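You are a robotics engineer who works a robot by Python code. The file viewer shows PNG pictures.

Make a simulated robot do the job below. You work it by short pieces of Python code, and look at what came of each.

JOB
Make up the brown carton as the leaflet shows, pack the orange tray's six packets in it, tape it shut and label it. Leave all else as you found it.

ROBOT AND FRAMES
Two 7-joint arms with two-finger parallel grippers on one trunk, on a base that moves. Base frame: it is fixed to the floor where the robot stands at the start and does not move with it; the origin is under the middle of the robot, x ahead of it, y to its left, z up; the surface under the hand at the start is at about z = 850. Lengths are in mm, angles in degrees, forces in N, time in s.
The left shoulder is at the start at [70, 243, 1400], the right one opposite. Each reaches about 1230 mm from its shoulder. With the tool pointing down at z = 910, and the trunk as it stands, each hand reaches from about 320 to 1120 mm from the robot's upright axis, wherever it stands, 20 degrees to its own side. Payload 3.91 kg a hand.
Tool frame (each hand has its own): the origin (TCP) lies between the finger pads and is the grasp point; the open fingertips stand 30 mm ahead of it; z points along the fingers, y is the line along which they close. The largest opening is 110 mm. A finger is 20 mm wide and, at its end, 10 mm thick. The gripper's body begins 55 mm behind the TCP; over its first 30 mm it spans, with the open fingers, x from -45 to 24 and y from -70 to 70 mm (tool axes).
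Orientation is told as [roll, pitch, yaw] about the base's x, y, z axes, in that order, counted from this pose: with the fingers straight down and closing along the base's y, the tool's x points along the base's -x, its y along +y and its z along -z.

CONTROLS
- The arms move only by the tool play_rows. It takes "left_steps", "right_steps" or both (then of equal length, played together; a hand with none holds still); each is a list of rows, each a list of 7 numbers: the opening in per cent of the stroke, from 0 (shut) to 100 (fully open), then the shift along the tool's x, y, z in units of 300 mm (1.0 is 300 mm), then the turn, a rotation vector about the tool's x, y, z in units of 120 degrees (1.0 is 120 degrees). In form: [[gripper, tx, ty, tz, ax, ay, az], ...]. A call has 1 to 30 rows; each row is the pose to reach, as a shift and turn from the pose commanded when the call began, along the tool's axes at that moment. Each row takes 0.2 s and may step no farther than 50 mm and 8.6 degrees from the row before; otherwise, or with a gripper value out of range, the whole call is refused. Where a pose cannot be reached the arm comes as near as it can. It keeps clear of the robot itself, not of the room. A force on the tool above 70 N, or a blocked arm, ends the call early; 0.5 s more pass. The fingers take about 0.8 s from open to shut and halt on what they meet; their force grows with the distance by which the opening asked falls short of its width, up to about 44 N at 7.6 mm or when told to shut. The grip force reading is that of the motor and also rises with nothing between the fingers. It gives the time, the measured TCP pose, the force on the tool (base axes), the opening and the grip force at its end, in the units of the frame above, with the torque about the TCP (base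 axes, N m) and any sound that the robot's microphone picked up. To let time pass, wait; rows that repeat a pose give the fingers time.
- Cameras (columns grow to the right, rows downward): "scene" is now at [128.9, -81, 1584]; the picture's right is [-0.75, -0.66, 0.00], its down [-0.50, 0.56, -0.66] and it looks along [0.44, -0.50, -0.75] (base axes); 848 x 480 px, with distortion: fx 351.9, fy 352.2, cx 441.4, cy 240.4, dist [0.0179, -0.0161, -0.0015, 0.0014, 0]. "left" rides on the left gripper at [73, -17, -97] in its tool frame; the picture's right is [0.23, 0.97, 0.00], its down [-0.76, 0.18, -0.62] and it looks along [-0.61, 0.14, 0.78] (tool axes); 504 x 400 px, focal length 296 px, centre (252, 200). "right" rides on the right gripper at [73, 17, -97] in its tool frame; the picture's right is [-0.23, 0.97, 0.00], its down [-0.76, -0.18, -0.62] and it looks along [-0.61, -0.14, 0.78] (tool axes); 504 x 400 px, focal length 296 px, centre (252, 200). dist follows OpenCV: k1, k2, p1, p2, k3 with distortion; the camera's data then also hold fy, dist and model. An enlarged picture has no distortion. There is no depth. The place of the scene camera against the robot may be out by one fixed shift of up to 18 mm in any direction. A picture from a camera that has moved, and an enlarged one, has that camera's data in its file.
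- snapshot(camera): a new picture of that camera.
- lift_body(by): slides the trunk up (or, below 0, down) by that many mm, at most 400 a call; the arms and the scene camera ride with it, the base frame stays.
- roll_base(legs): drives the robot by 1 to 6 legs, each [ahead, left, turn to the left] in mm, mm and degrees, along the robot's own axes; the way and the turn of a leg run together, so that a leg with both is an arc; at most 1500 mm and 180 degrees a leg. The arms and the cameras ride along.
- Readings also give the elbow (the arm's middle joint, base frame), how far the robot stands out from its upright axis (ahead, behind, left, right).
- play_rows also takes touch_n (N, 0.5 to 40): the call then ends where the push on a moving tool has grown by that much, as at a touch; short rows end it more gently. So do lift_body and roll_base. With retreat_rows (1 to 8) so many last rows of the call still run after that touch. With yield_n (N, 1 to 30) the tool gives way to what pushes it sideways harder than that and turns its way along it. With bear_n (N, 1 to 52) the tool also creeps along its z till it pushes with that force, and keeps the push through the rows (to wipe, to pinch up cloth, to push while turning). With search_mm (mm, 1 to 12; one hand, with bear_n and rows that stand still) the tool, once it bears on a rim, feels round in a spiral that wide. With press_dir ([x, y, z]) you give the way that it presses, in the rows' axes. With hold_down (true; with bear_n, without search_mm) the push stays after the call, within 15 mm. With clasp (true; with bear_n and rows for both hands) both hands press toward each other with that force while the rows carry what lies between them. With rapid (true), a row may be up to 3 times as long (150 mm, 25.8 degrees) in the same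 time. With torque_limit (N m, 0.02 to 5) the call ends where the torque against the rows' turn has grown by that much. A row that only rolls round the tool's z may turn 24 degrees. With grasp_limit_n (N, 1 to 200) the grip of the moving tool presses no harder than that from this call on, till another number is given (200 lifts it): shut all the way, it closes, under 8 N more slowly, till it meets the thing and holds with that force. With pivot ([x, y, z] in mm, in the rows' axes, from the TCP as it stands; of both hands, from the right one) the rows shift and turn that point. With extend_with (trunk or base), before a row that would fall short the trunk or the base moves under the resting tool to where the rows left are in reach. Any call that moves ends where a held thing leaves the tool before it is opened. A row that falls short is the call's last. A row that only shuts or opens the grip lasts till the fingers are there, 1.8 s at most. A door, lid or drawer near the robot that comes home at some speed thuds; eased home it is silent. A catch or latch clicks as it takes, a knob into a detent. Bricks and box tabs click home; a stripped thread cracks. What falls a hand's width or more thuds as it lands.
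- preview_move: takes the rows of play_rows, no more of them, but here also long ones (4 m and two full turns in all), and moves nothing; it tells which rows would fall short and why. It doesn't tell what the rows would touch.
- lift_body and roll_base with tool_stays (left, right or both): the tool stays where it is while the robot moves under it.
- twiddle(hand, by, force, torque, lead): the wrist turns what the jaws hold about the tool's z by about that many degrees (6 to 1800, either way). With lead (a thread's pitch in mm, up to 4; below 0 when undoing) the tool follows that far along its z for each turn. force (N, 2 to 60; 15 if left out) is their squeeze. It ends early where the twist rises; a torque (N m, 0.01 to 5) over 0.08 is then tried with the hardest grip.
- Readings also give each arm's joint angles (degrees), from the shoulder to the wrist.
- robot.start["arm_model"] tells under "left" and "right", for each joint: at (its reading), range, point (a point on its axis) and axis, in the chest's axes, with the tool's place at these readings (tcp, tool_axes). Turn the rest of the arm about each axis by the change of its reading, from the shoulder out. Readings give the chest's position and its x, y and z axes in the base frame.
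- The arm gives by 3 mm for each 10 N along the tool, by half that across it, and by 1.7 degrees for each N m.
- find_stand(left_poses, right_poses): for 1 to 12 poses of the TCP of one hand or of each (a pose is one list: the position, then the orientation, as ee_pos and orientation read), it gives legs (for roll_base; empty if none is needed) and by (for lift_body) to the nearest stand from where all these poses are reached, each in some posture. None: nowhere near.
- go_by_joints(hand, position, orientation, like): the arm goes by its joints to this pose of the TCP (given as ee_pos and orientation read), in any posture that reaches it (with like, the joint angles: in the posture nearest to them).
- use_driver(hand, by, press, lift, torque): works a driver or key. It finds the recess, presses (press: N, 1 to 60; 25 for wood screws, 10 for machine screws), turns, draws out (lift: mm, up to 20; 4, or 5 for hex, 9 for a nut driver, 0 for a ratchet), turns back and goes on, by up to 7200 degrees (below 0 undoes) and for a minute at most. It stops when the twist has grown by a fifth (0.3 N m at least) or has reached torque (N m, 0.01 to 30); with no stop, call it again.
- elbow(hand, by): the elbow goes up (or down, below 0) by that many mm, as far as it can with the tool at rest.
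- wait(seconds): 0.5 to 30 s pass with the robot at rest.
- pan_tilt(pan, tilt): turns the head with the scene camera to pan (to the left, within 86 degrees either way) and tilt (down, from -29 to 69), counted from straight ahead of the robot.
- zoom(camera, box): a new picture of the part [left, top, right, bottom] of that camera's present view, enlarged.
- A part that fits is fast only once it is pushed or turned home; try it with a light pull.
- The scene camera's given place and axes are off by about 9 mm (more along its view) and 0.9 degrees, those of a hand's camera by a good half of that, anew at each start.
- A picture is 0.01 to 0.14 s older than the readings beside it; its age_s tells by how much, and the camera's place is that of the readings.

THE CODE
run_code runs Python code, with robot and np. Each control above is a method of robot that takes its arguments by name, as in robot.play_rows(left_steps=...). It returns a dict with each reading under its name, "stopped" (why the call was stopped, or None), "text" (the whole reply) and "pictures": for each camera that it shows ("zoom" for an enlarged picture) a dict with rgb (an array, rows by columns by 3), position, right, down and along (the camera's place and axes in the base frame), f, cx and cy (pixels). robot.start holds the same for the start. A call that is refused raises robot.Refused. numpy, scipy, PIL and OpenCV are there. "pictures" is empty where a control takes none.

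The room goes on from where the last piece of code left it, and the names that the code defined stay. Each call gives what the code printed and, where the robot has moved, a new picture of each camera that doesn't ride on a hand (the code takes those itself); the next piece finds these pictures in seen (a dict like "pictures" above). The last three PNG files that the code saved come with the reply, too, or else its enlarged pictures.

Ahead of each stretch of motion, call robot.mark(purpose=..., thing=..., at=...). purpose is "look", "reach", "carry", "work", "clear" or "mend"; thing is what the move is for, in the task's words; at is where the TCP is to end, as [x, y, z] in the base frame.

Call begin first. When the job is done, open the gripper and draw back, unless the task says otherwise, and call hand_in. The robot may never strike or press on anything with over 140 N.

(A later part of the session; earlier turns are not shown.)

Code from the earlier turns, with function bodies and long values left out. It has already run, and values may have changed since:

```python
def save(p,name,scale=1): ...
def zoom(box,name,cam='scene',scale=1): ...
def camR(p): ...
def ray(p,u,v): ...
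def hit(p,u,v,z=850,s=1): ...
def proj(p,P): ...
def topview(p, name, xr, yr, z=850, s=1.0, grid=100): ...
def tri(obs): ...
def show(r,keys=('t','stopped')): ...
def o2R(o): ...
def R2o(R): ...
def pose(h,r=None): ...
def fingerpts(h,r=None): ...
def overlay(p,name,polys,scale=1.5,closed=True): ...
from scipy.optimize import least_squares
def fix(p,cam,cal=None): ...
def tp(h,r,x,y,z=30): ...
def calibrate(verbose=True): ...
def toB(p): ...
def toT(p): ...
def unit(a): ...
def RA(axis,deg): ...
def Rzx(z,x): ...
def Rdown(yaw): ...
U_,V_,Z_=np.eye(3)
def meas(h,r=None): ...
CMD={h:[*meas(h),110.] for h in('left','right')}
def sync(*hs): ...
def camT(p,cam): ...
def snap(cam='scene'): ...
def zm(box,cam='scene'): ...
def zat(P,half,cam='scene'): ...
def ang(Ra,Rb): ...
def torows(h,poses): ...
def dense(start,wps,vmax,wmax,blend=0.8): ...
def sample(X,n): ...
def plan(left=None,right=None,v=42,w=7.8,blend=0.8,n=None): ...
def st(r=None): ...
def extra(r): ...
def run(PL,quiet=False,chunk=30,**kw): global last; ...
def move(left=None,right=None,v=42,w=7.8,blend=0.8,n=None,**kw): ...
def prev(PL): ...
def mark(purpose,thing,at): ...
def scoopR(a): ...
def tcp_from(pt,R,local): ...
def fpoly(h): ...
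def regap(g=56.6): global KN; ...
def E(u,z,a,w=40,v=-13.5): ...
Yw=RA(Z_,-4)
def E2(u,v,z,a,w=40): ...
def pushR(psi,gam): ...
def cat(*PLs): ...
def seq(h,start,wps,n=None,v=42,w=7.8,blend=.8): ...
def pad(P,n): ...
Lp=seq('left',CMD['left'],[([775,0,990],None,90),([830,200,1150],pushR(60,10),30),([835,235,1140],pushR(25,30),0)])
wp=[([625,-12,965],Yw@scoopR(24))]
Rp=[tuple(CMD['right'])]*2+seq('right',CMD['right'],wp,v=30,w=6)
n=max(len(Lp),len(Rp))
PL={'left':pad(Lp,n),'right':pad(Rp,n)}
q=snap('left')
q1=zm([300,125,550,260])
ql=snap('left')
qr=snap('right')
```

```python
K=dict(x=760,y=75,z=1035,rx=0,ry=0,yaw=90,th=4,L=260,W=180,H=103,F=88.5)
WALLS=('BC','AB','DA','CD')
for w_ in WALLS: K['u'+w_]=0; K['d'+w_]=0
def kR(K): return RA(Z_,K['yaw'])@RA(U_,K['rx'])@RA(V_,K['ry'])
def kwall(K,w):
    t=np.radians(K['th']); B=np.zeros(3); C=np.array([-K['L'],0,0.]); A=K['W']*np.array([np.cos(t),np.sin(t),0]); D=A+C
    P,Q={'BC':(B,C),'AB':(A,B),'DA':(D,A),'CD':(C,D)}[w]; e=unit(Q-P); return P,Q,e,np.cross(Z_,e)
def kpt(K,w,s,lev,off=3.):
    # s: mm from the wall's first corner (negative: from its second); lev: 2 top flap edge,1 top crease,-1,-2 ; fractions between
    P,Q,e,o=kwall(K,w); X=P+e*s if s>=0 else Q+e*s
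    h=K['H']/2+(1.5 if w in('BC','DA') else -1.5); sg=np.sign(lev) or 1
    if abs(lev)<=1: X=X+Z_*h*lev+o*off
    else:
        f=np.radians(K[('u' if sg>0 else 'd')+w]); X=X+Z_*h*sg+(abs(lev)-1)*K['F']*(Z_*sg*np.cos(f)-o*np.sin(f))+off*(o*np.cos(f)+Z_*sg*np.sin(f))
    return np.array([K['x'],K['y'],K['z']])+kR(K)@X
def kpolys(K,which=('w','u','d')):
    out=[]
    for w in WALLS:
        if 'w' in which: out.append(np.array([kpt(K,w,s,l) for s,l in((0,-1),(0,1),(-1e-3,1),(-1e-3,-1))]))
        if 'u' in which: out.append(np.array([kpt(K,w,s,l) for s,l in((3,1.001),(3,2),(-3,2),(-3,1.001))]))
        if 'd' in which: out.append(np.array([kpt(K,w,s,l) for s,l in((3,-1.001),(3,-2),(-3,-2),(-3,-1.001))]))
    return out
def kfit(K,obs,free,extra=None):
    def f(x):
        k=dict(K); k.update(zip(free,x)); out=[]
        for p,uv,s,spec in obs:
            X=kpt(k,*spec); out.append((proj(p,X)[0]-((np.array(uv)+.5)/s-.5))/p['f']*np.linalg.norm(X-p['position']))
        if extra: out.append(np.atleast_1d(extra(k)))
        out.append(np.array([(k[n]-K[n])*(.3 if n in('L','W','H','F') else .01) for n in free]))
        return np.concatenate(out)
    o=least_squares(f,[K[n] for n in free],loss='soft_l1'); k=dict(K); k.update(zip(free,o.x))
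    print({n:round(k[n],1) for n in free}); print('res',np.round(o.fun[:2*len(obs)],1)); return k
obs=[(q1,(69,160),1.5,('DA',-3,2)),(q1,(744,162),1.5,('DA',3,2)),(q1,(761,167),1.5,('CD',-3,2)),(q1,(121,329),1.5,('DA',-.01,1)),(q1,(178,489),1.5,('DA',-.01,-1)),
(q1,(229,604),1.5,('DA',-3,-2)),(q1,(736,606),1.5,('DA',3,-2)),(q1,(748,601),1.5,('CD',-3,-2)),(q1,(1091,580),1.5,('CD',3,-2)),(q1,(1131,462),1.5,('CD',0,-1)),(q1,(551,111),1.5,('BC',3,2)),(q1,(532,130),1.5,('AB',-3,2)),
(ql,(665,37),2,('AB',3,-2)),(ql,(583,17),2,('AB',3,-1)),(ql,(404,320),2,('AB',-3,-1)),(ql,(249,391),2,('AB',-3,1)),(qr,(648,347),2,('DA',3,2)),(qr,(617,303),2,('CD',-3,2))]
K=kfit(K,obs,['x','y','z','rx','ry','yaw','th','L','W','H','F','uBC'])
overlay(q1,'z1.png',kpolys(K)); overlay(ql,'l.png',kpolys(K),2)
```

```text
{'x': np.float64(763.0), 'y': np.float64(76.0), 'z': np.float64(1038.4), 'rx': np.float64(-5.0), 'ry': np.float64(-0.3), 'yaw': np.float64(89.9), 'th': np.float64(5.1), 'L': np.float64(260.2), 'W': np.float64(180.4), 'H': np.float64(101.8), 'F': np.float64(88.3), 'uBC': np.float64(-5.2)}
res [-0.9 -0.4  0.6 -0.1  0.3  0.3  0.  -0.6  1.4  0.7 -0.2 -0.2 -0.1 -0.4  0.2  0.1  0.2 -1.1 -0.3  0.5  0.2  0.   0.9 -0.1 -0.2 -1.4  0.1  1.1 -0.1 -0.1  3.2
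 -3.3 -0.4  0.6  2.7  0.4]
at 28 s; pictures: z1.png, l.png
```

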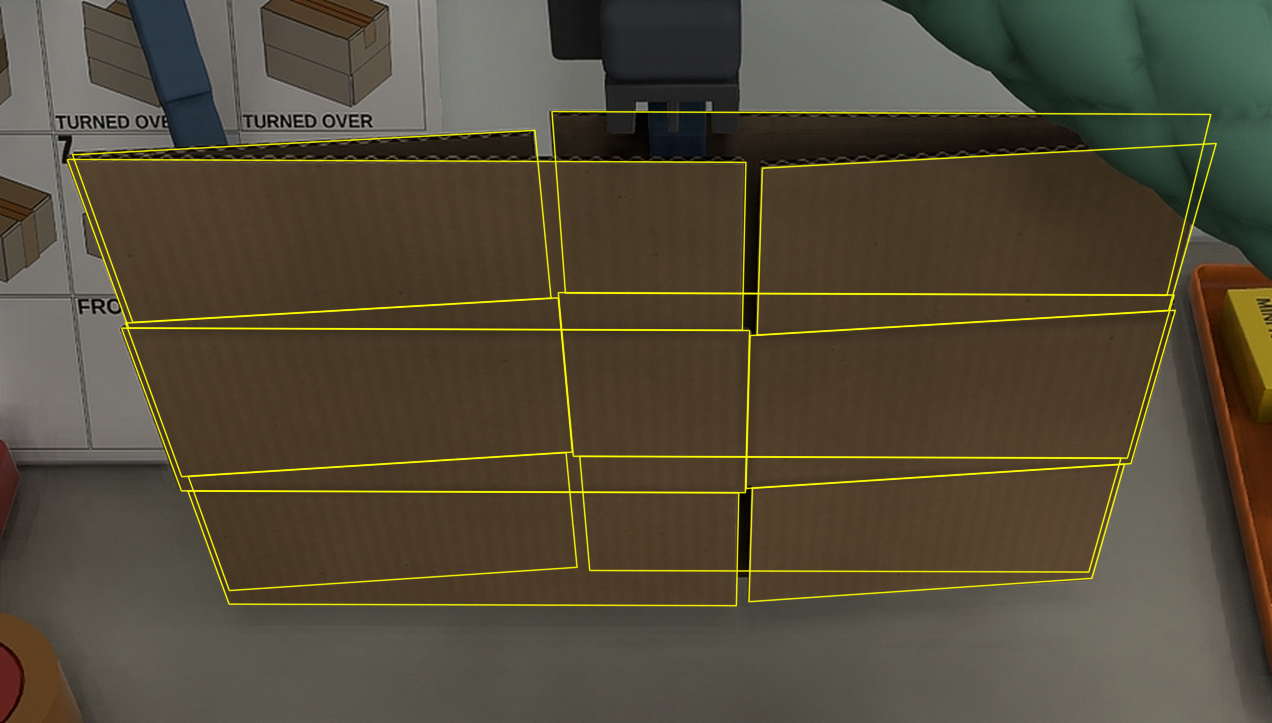

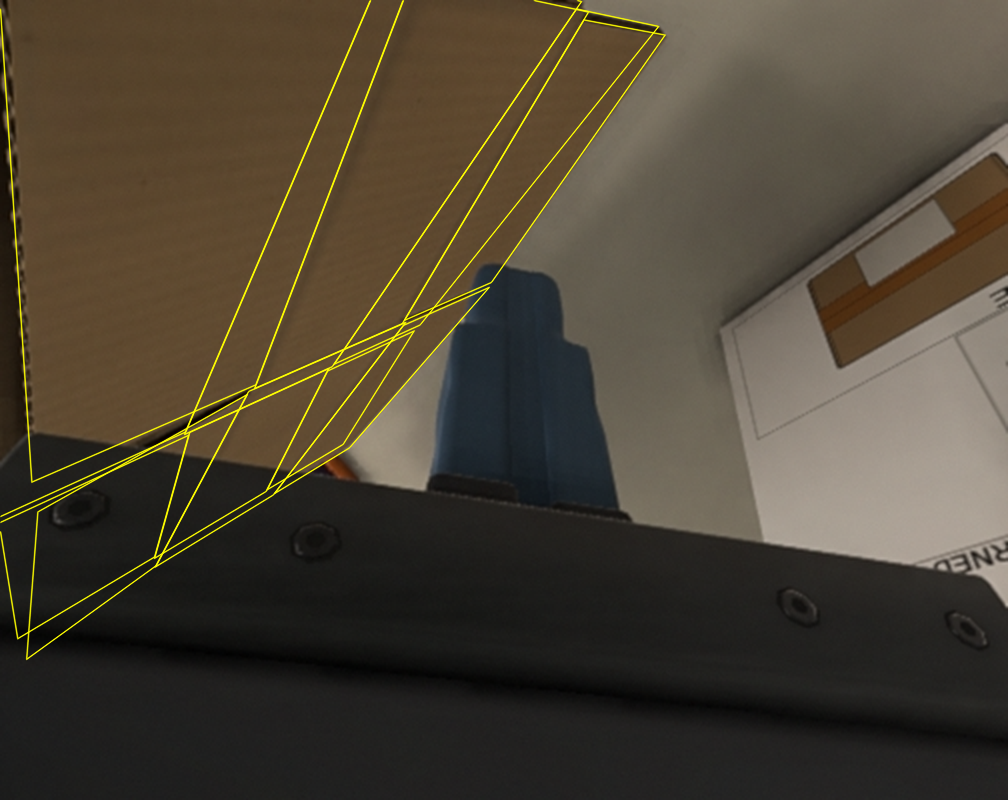

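```python
sync()
Ko=np.array([K['x'],K['y'],K['z']]); pR,RR=meas('right'); Rrel=kR(K).T@RR; prel=kR(K).T@(pR-Ko)
def Kat(th,yaw,cen,z,rx):
    k=dict(K); k.update(th=th,yaw=yaw,rx=rx,ry=0,x=0,y=0,z=0)
    t=np.radians(th); c=kR(k)@np.array([(k['W']*np.cos(t)-k['L'])/2,k['W']*np.sin(t)/2,0])
    k.update(x=cen[0]-c[0],y=cen[1]-c[1],z=z); return k
def rightat(k,sag=0):
    k2=dict(k); k2['rx']=k['rx']+sag; R=kR(k2)@Rrel
    cr=np.array([-52,0,52.]); crease=np.array([k['x'],k['y'],k['z']])+kR(k)@cr
    return (crease+kR(k2)@(prel-cr),R,0)
def leftat(k,gap=0,dpsi=0):
    az=k['yaw']-90+k['th']; R=pushR(az+dpsi,33); X=kpt(k,'AB',24,0.85,3+gap)
    return (tcp_from(X,R,[0,-11,29]),R,0)
def opening(th):
    t=(th-5)/110
    return Kat(th,90-40*t,(755-35*t,36-10*t),1030-14*min(1,t*3),-4+4*min(1,t*3))
k0=opening(5)
Lp=seq('left',CMD['left'],[leftat(k0,25,14),leftat(k0,4,10)],v=20); Rp=seq('right',CMD['right'],[rightat(k0)],n=len(Lp))
for th in np.linspace(5,45,11)[1:]:
    k=opening(th); Lp.append(leftat(k,0,10*max(0,1-(th-5)/30))); Rp.append(rightat(k,3*np.sin(np.radians(th))))
PL={'left':Lp,'right':Rp}
L2=Lp+[leftat(opening(th)) for th in range(50,121,10)]; R2=Rp+[rightat(opening(th),3) for th in range(50,121,10)]
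prev({'left':L2,'right':R2}); print(Lp[-1][0],Rp[-1][0],L2[-1][0],R2[-1][0])
```

```text
24 rows; every row is in reach
[ 765.5  229.5 1076.3] [ 817.    27.5 1130.9] [ 746.1  163.5 1076.3] [ 866.6   57.9 1130.8]
at 28 s; pictures: scene
```

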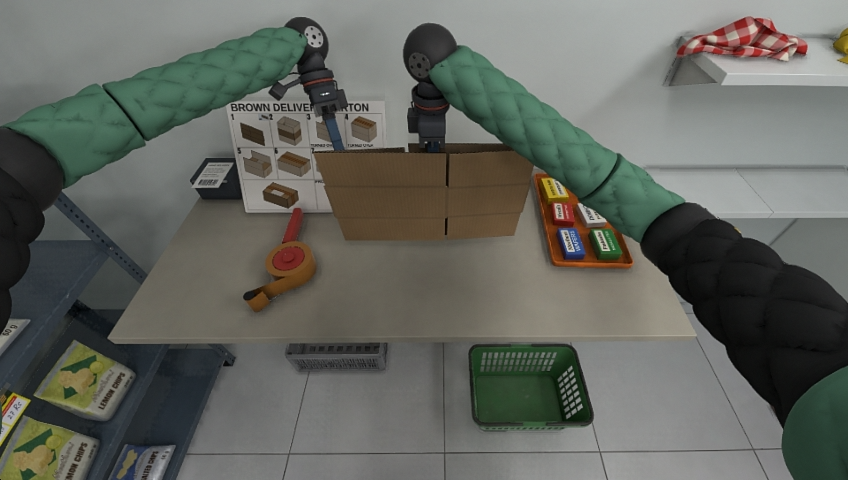

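```python
mark('work','brown carton',Lp[-1][0])
run(PL)
q1=zm([300,110,550,260]); k=opening(45); overlay(q1,'z1.png',kpolys(k))
```

```text
>> left joints allow a turn about the tool's z of: [160.0, -190.0] | right joints allow a turn about the tool's z of: [190.0, -160.0]
t 31.7 stopped: None
  L [ 764.6  230.6 1077.6] z [-0.47, -0.28, -0.84] x [-0.51, 0.86, -0.0] F [ 1.4  0.6 -0.3] M [0.02, -0.01, 0.0] w 0.1 gf 34.2 q [ 71  45 -78  90 108 -96 -14] err 1.9 0.3
  R [ 817.4   28.2 1130.2] z [-0.12, 0.01, -0.99] x [-0.24, -0.97, 0.02] F [-1.8 -0.7 -0.6] M [0.08, 0.04, 0.26] w 2.9 gf 44.2 q [  73   21  -74   88   80 -101  -12] err 1.1 0.6
at 32 s; pictures: scene, z1.png
```

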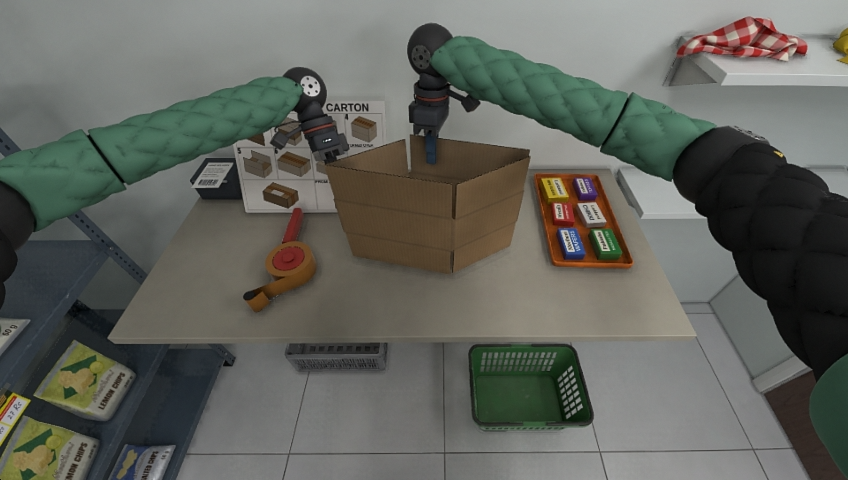

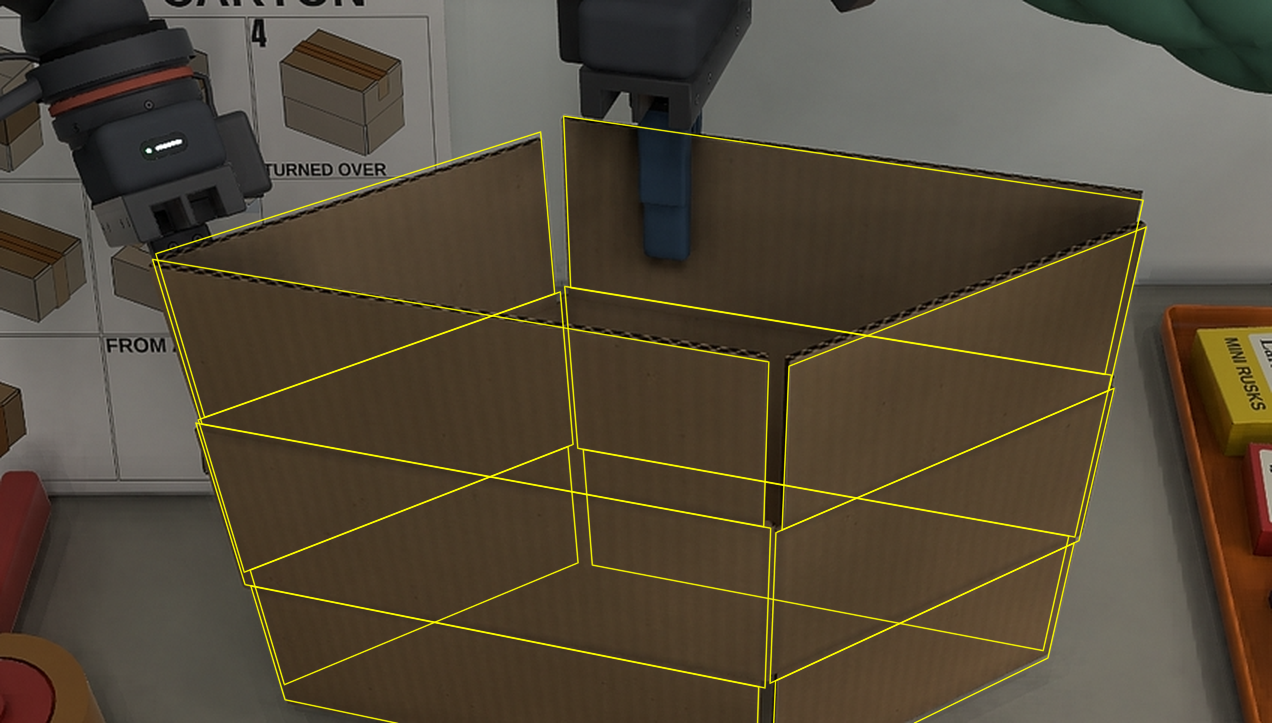

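```python
def opening2(th,t=None):
    t=(th-45)/67 if t is None else t
    return Kat(th,75.5*(1-t),(742-62*t,32-82*t),1016,0)
Lp=[];Rp=[]
for th in np.linspace(45,112,16)[1:]:
    k=opening2(th); Lp.append(leftat(k)); Rp.append(rightat(k,2))
k112=k
def Kth(k,th): k=dict(k); k['th']=th; return k
for th,g in ((112,0),(107,0),(100,0),(93,0),(88,2),(84,5)):
    Lp.append(leftat(Kth(k112,th),g,112-th-(0 if th>100 else (100-th)*.6))); Rp.append(Rp[-1])
PL={'left':Lp,'right':Rp}; prev(PL)
mark('work','brown carton',Lp[-1][0])
run(PL)
q1=zm([350,110,600,340]); overlay(q1,'z1.png',kpolys(Kth(k112,90)))
q=snap('right'); overlay(q,'r.png',kpolys(Kth(k112,90),'u'),2)
```

```text
21 rows; every row is in reach
  >> left joints allow a turn about the tool's z of: [130.0, -210.0] | right joints allow a turn about the tool's z of: [120.0, -230.0]
t 37.1 stopped: None
  L [ 890.9   25.4 1078.5] z [-0.53, -0.11, -0.84] x [-0.21, 0.98, 0.01] F [0.7 0.2 0.2] M [0.03, -0.05, -0.05] w 0.1 gf 34.0 q [  76   16  -81   59  103 -106  -32] err 3.0 0.4
  R [ 792.  -143.2 1129.6] z [-0.02, 0.11, -0.99] x [-1.0, -0.01, 0.02] F [ 0.  -0.2 -1.9] M [-0.14, 0.01, 0.13] w 2.9 gf 43.4 q [ 66  39 -65 102  77 -97  57] err 1.4 0.6
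at 37 s; pictures: scene, z1.png, r.png
```

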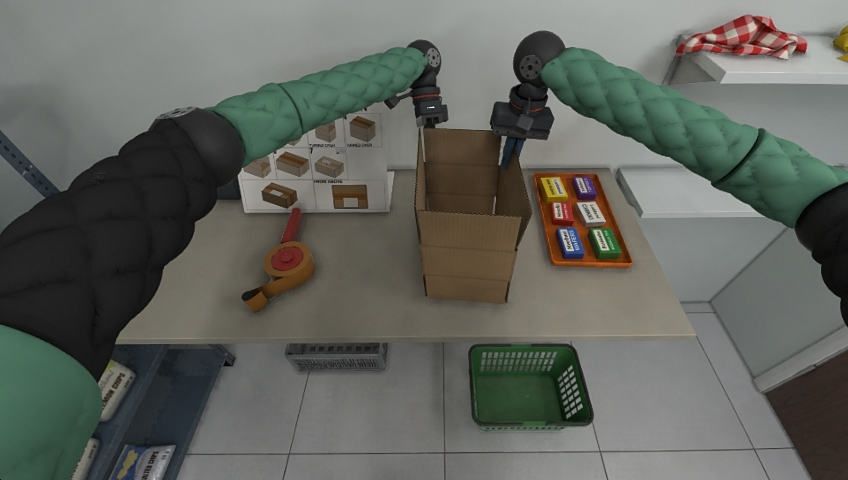

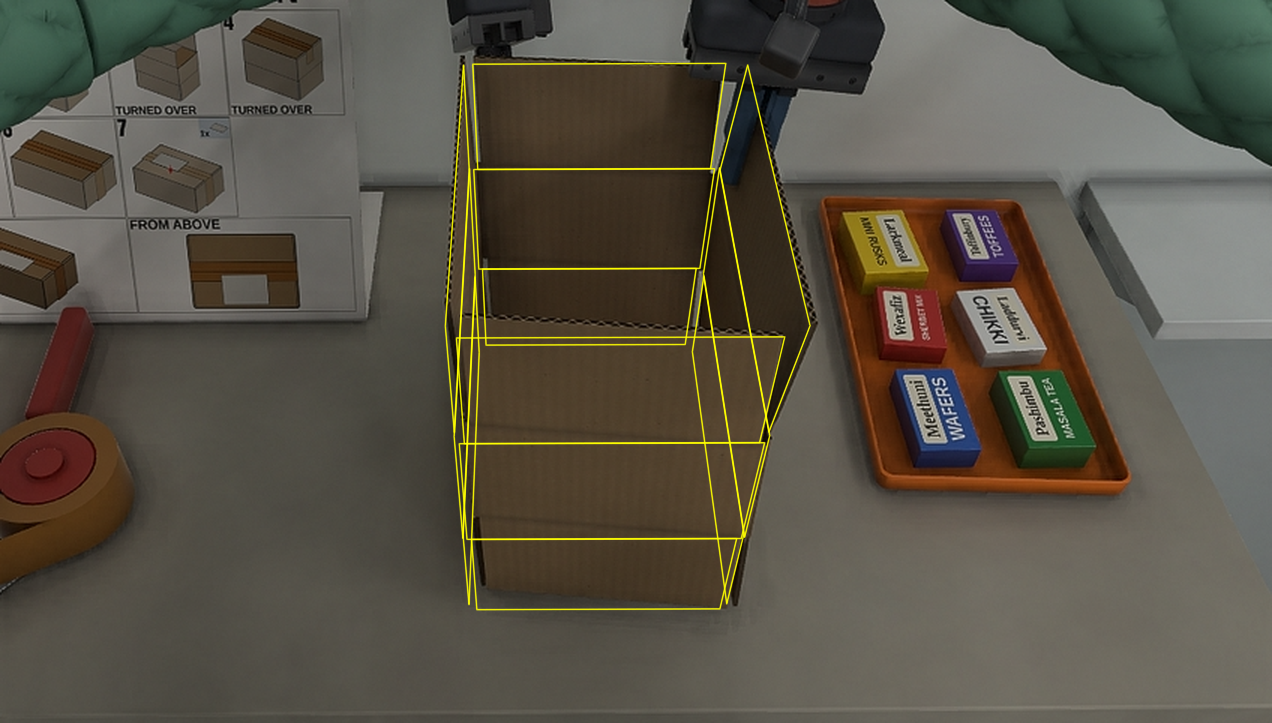

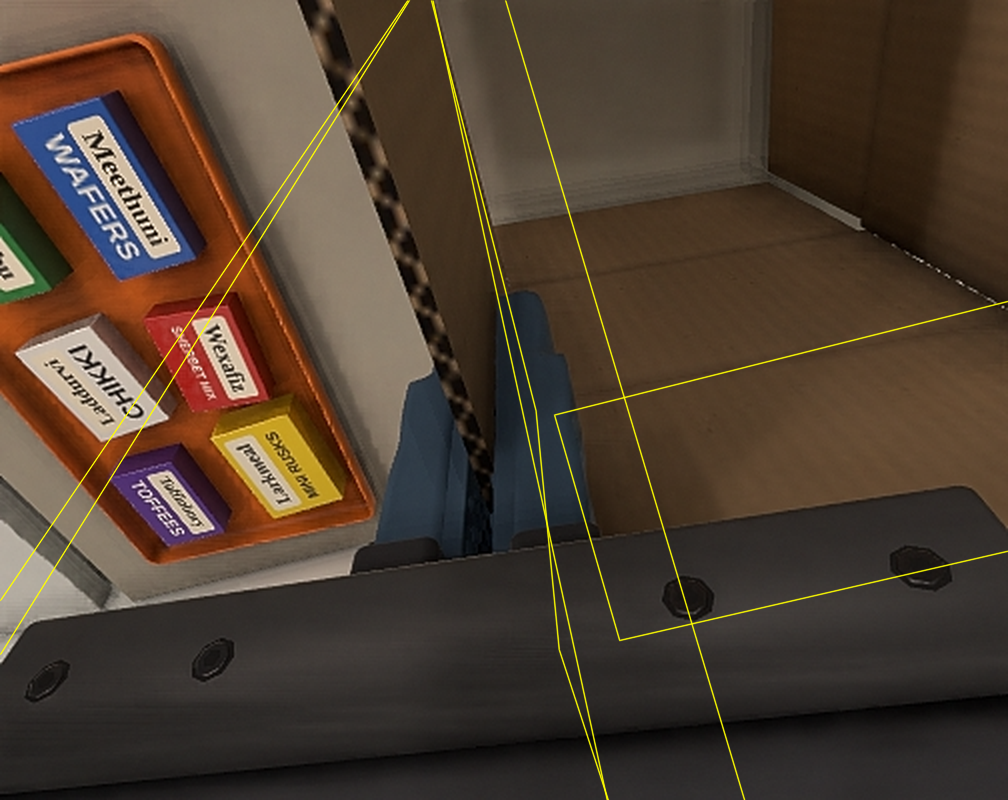

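```python
last=robot.wait(seconds=1.0); st()
q2=zm([350,110,600,340]); save(q2,'z1.png',1.5); save(snap('left'),'l.png',2)
```

```text
t 38.1 stopped: None
  L [ 890.8   24.9 1078.5] z [-0.53, -0.11, -0.84] x [-0.21, 0.98, 0.01] F [ 1.  -0.5  0.8] M [-0.0, 0.02, 0.01] w 0.1 gf 33.7 q [  76   16  -81   59  103 -106  -32] err 3.2 0.4
  R [ 792.1 -144.6 1128. ] z [-0.02, 0.12, -0.99] x [-1.0, -0.0, 0.02] F [-0.4  1.5 -1.8] M [-0.08, -0.04, 0.13] w 2.9 gf 44.7 q [ 66  39 -65 102  77 -97  57] err 3.3 0.4
at 38 s; pictures: scene, z1.png, l.png
```

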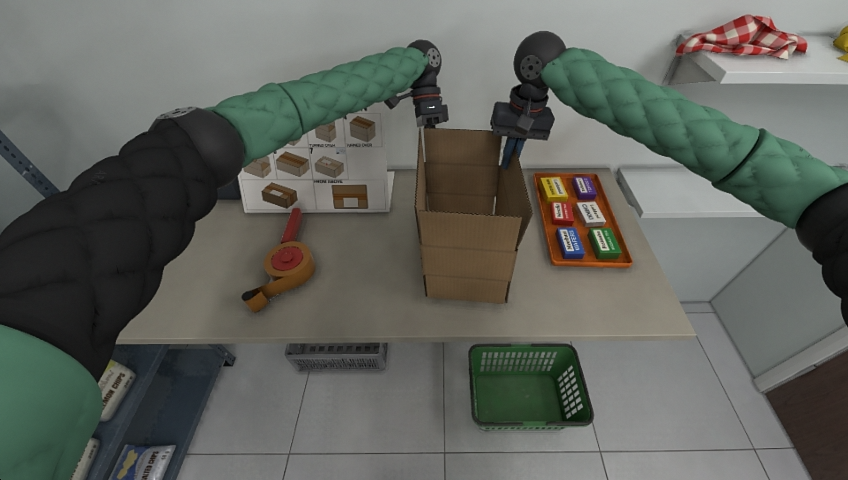

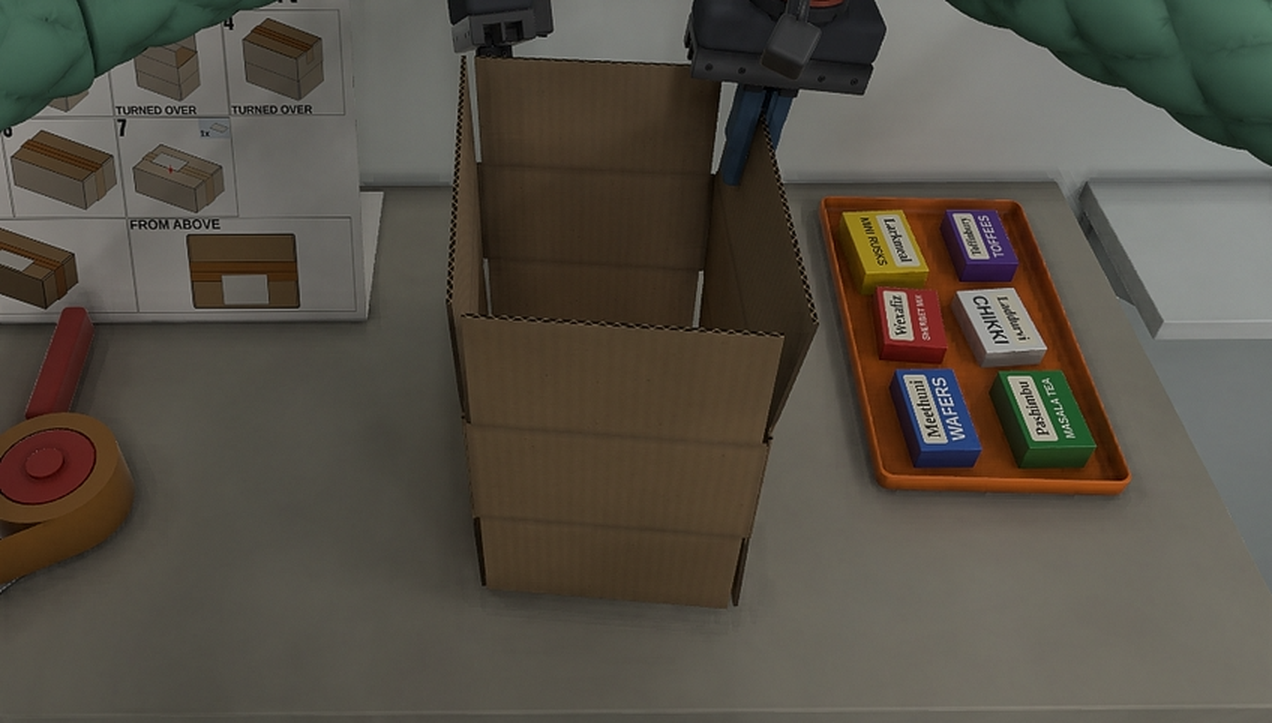

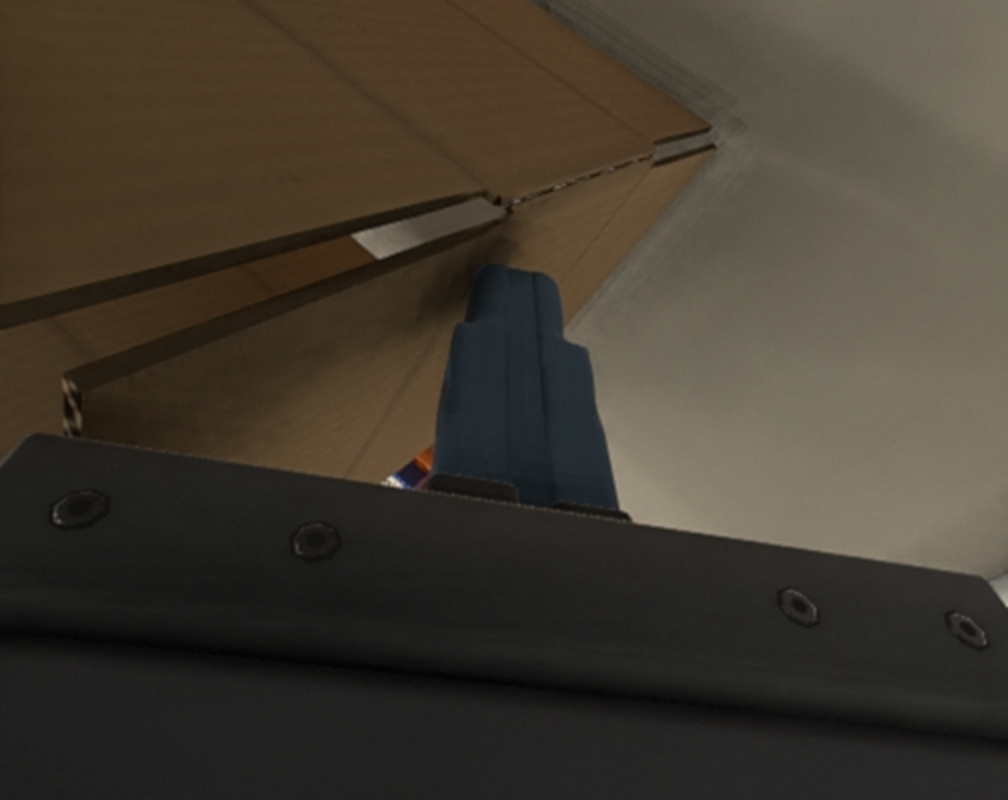

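```python
def leftat2(k,gap=0,dpsi=0,gam=33):
    az=k['yaw']-90+k['th']; R=pushR(az+dpsi,gam); X=kpt(k,'AB',24,0.85,3+gap)
    return (tcp_from(X,R,[0,-11,29]),R,0)
def Lth(th,gap=0):
    t=np.clip((th-84)/62,0,1); return leftat2(Kth(k112,th),gap,18*(1-t)-4*t,33+17*t)
Lp=[Lth(th) for th in np.linspace(84,146,12)[1:]]
PL={'left':Lp}; prev(PL)
mark('work','brown carton',Lp[-1][0])
run(PL)
last=robot.wait(seconds=0.8); st()
q1=zm([350,110,600,340]); overlay(q1,'z1.png',kpolys(Kth(k112,146),'u'))
```

```text
11 rows; every row is in reach
  >> left joints allow a turn about the tool's z of: [190.0, -190.0]
t 40.8 stopped: None
  L [ 733.   -15.9 1069.5] z [-0.47, -0.59, -0.65] x [-0.79, 0.62, 0.01] F [ 1.6 13.2 -0.4] M [0.16, -0.07, -0.1] w 0.1 gf 34.3 q [ 64  31 -74  91 115 -78  14] err 5.0 0.8
  R [ 791.7 -145.5 1130. ] z [-0.02, 0.09, -1.0] x [-1.0, -0.03, 0.02] F [ -1.8 -12.4   0.4] M [-0.82, 0.02, 1.07] w 5.2 gf 43.8 q [ 66  39 -66 101  77 -98  56] err 2.4 2.3
t 41.6 stopped: None
  L [ 732.8  -16.1 1069.7] z [-0.47, -0.59, -0.65] x [-0.79, 0.62, 0.01] F [ 2.  12.  -1.2] M [0.16, -0.02, -0.06] w 0.1 gf 33.9 q [ 64  31 -74  91 115 -78  14] err 4.9 0.8
  R [ 791.8 -145.6 1130. ] z [-0.02, 0.09, -1.0] x [-1.0, -0.03, 0.02] F [ -2.4 -11.8   0.2] M [-0.82, 0.05, 1.04] w 5.2 gf 44.1 q [ 66  39 -66 101  77 -98  56] err 2.5 2.3
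at 42 s; pictures: scene, z1.png
```

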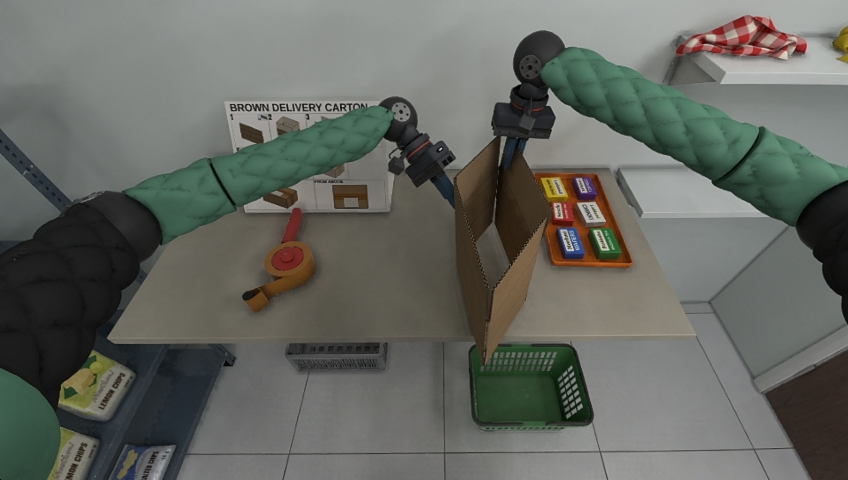

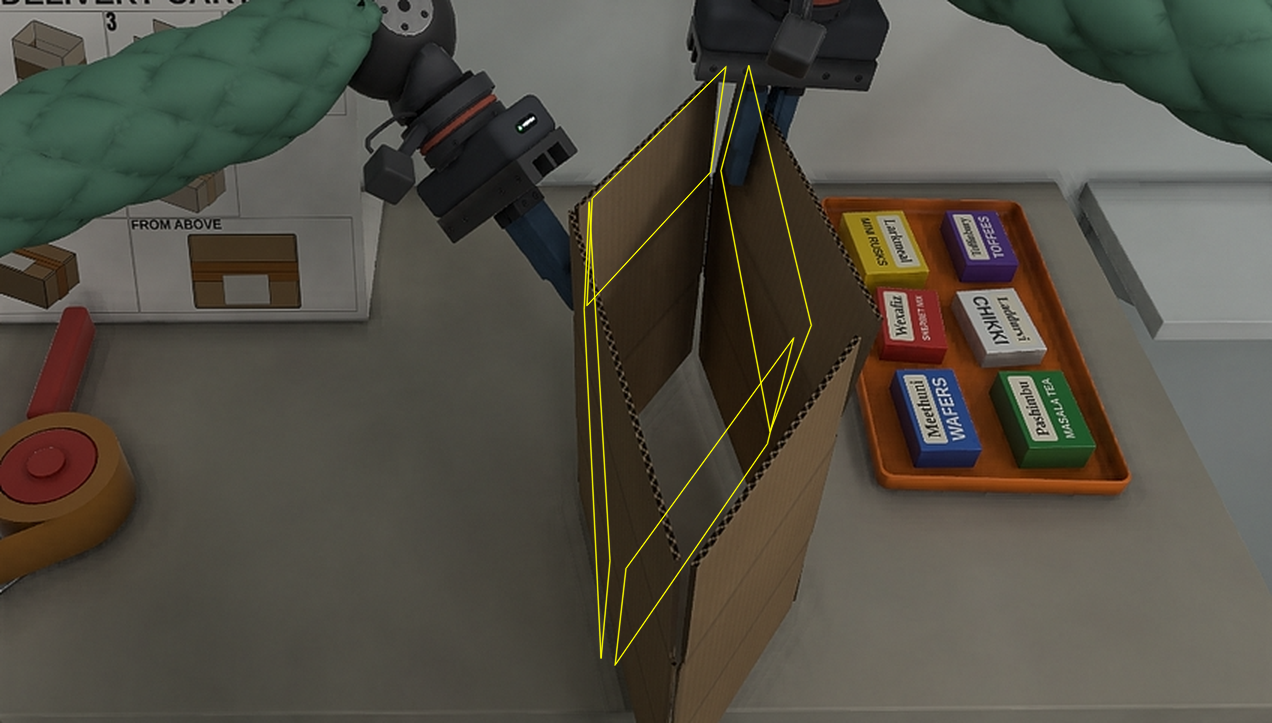

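```python
Lp=[Lth(th) for th in np.linspace(146,88,10)[1:]]
run({'left':Lp})
last=robot.wait(seconds=0.6); st()
q1=zm([350,110,600,340]); overlay(q1,'z1.png',kpolys(Kth(k112,90),'u')); save(snap('left'),'l.png',2)
```

```text
>> left joints allow a turn about the tool's z of: [140.0, -210.0]
t 44.5 stopped: None
  L [ 875.2   26.  1078. ] z [-0.54, -0.14, -0.83] x [-0.25, 0.97, 0.0] F [ 0.8 -0.  -0.5] M [0.01, -0.01, 0.01] w 0.1 gf 34.1 q [  76   18  -81   63  105 -105  -28] err 4.0 0.2
  R [ 792.3 -144.1 1129.8] z [-0.02, 0.11, -0.99] x [-1.0, 0.0, 0.02] F [ 0.4 -0.5 -1.3] M [-0.1, -0.1, 0.02] w 3.0 gf 43.9 q [ 66  39 -65 102  77 -97  57] err 1.6 0.3
t 45.1 stopped: None
  L [ 875.1   26.1 1078.1] z [-0.54, -0.14, -0.83] x [-0.25, 0.97, 0.0] F [ 0.3  0.2 -0.4] M [0.01, 0.01, -0.03] w 0.1 gf 34.1 q [  76   18  -81   63  105 -105  -28] err 4.0 0.2
  R [ 792.3 -144.  1129.8] z [-0.02, 0.11, -0.99] x [-1.0, 0.0, 0.02] F [-0.7 -0.3 -0.8] M [-0.12, -0.12, -0.01] w 3.0 gf 43.7 q [ 66  39 -65 102  77 -97  57] err 1.5 0.3
at 45 s; pictures: scene, z1.png, l.png
```

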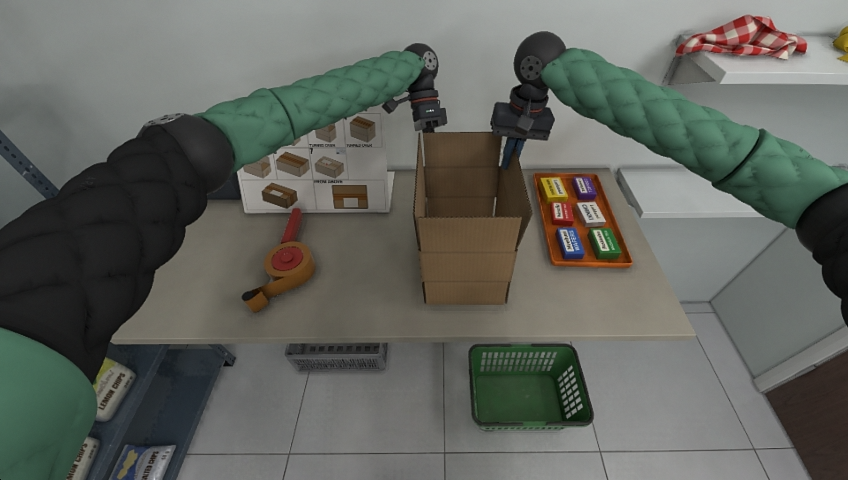

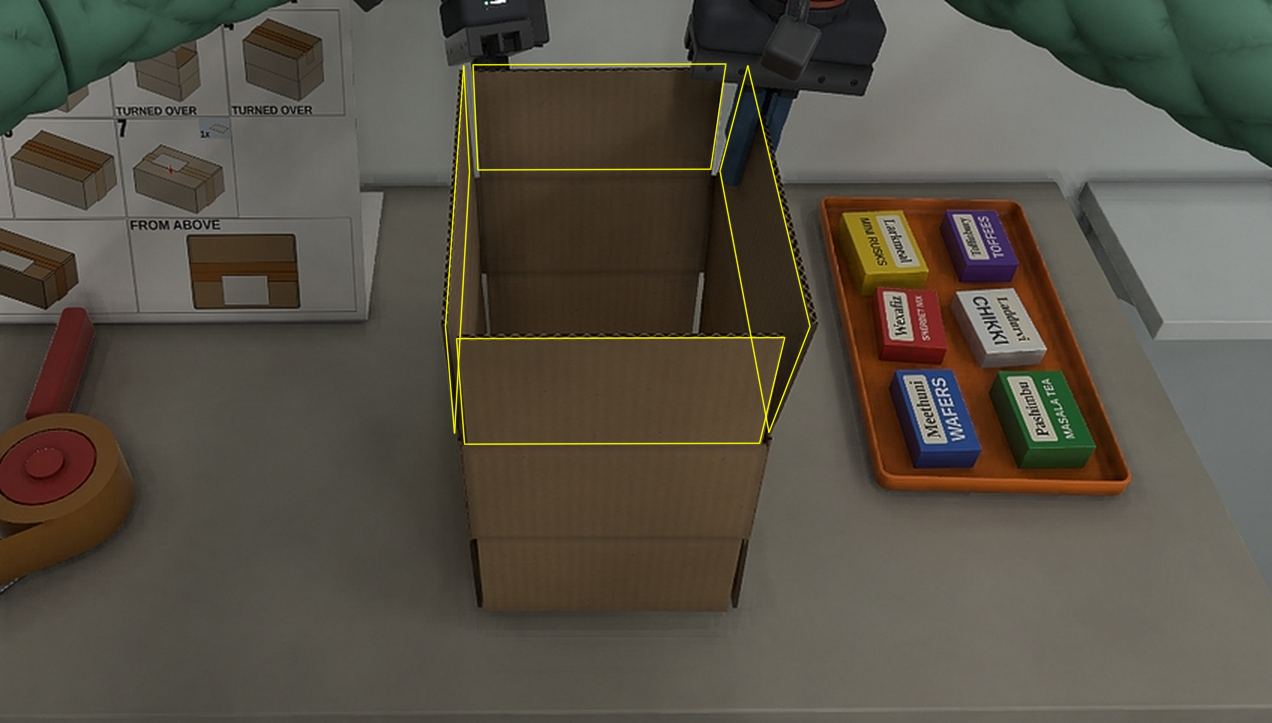

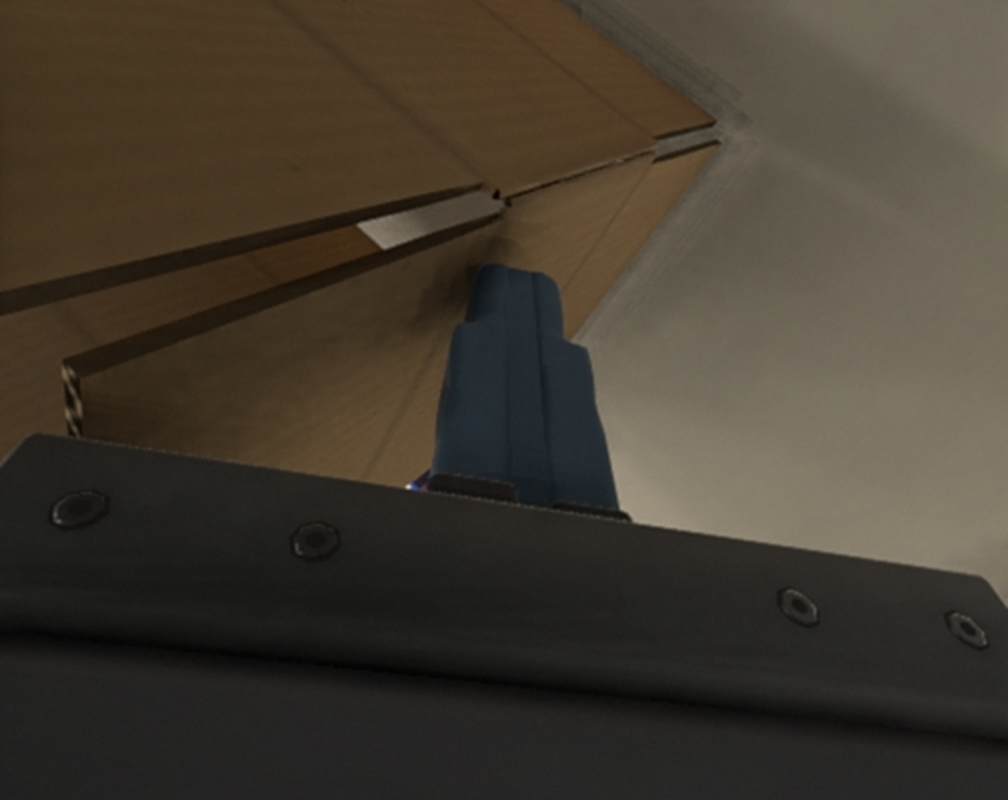

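```python
def leanR(e,gam,x):
    e=unit(e); g=np.radians(gam); return Rzx(-(np.sin(g)*e+np.cos(g)*Z_),x)
pS=CMD['right'][0]+[-30,0,-21]
mark('carry','brown carton',pS)
move(left=[(CMD['left'][0]+[8,0,15],),([850,-20,1135],leanR(U_,25,-U_),70)],right=[(CMD['right'][0]+[-25,0,-8],),(pS,)],quiet=True)
move(right=[(pS+[0,0,-9],)],v=2.5,blend=0,touch_n=2.5)
q1=zm([350,110,600,340]); 
K=dict(k112); K.update(th=90,x=K['x']-30,z=850+88.3+52.4)
overlay(q1,'z1.png',kpolys(K))
```

```text
>> left joints allow a turn about the tool's z of: [220.0, -120.0] | right joints allow a turn about the tool's z of: [120.0, -230.0]
  >> right joints allow a turn about the tool's z of: [120.0, -230.0] | stopped in row 3 (right hand): the force on the tool changed by as much as was asked; the commanded pose now lies on the row's line, as far along as the tool got
t 50.4 stopped: stopped in row 3 (right hand): the force on the tool changed by as much as was asked; the commanded pose now lies on the row's line, as far along as the tool got
  L [ 848.9  -20.7 1136.6] z [-0.43, 0.01, -0.9] x [-0.9, -0.0, 0.43] F [ 1.1  0.1 -0.3] M [0.05, -0.04, -0.01] w 69.6 gf 0.0 q [  83   17  -88   71  104 -102   56] err 2.1 0.5
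  R [ 762.  -145.1 1105.8] z [-0.02, 0.12, -0.99] x [-1.0, -0.0, 0.02] F [ 0.3  0.  -0.2] M [-0.08, -0.19, 0.04] w 3.0 gf 43.9 q [ 63  41 -66 105  76 -95  59] err 0.0 0.0
at 50 s; pictures: scene, z1.png
```

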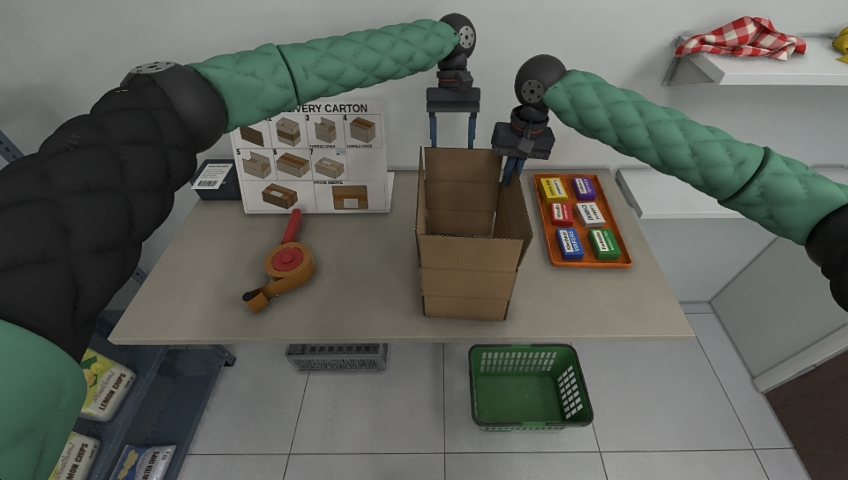

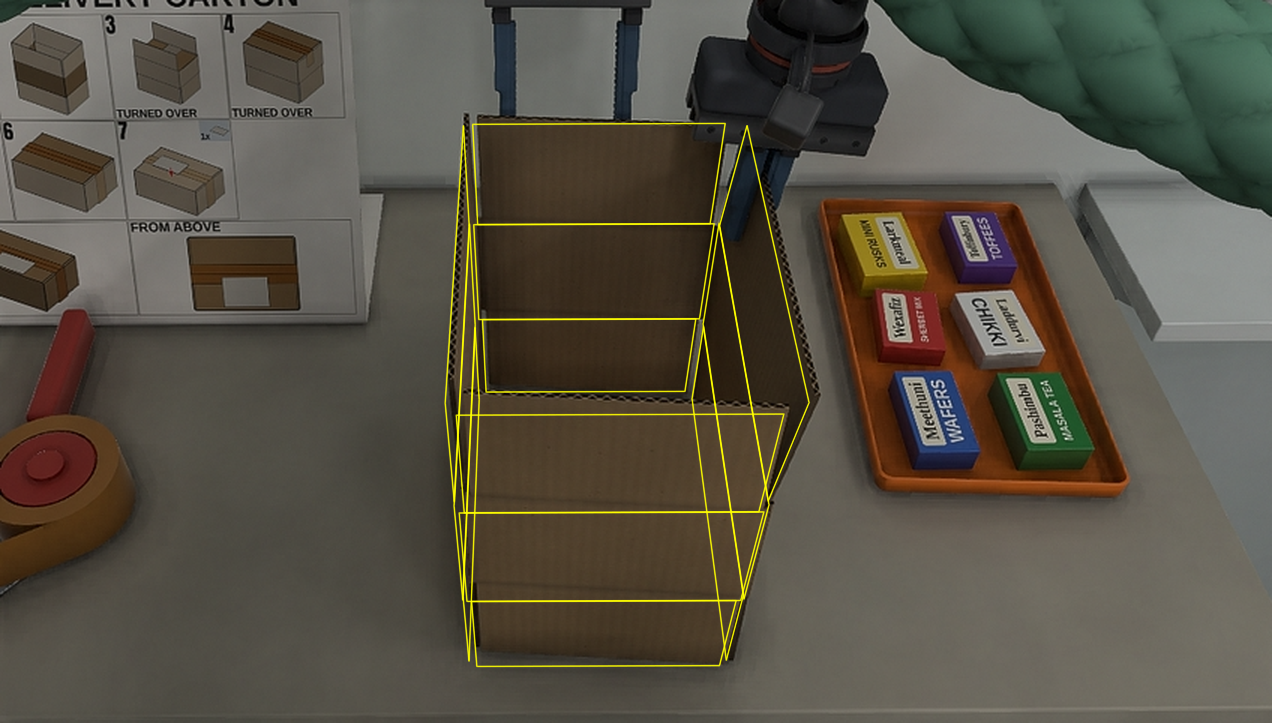

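```python
p0,Rr,_=CMD['right']
PL=plan(right=[(p0,None,28),(p0+[0,-8,78],None,28),([640,-90,1190],leanR(-U_,12,-U_),50),([520,-43,1180],leanR(-U_,25,-U_),70),([513,-43,1132],leanR(-U_,25,-U_),70)],left=[([850,-43,1132],leanR(U_,25,-U_),70)],blend=.6)
prev(PL)
mark('reach','brown carton',PL['right'][-1][0])
run(PL)
q1=zm([350,110,600,340]); save(q1,'z1.png',1.5)
ql=snap('left'); qr=snap('right'); save(ql,'l.png',2); save(qr,'r.png',2)
```

```text
12 rows; every row is in reach
  >> left joints allow a turn about the tool's z of: [220.0, -120.0] | right joints allow a turn about the tool's z of: [80.0, -310.0]
t 53.7 stopped: None
  L [ 847.8  -43.5 1133.4] z [-0.42, 0.01, -0.91] x [-0.91, -0.0, 0.42] F [0.8 1.3 0.1] M [-0.03, 0.01, 0.01] w 69.6 gf 0.0 q [  83   14  -88   70  104 -102   57] err 2.6 0.5
  R [ 510.8  -43.9 1133.4] z [0.43, 0.0, -0.9] x [-0.9, 0.0, -0.43] F [ 0.6 -0.  -0.3] M [0.01, 0.0, -0.03] w 72.5 gf 0.0 q [  71   36  -86  142   49 -103  100] err 2.8 0.3
at 54 s; pictures: scene, z1.png, l.png, r.png
```

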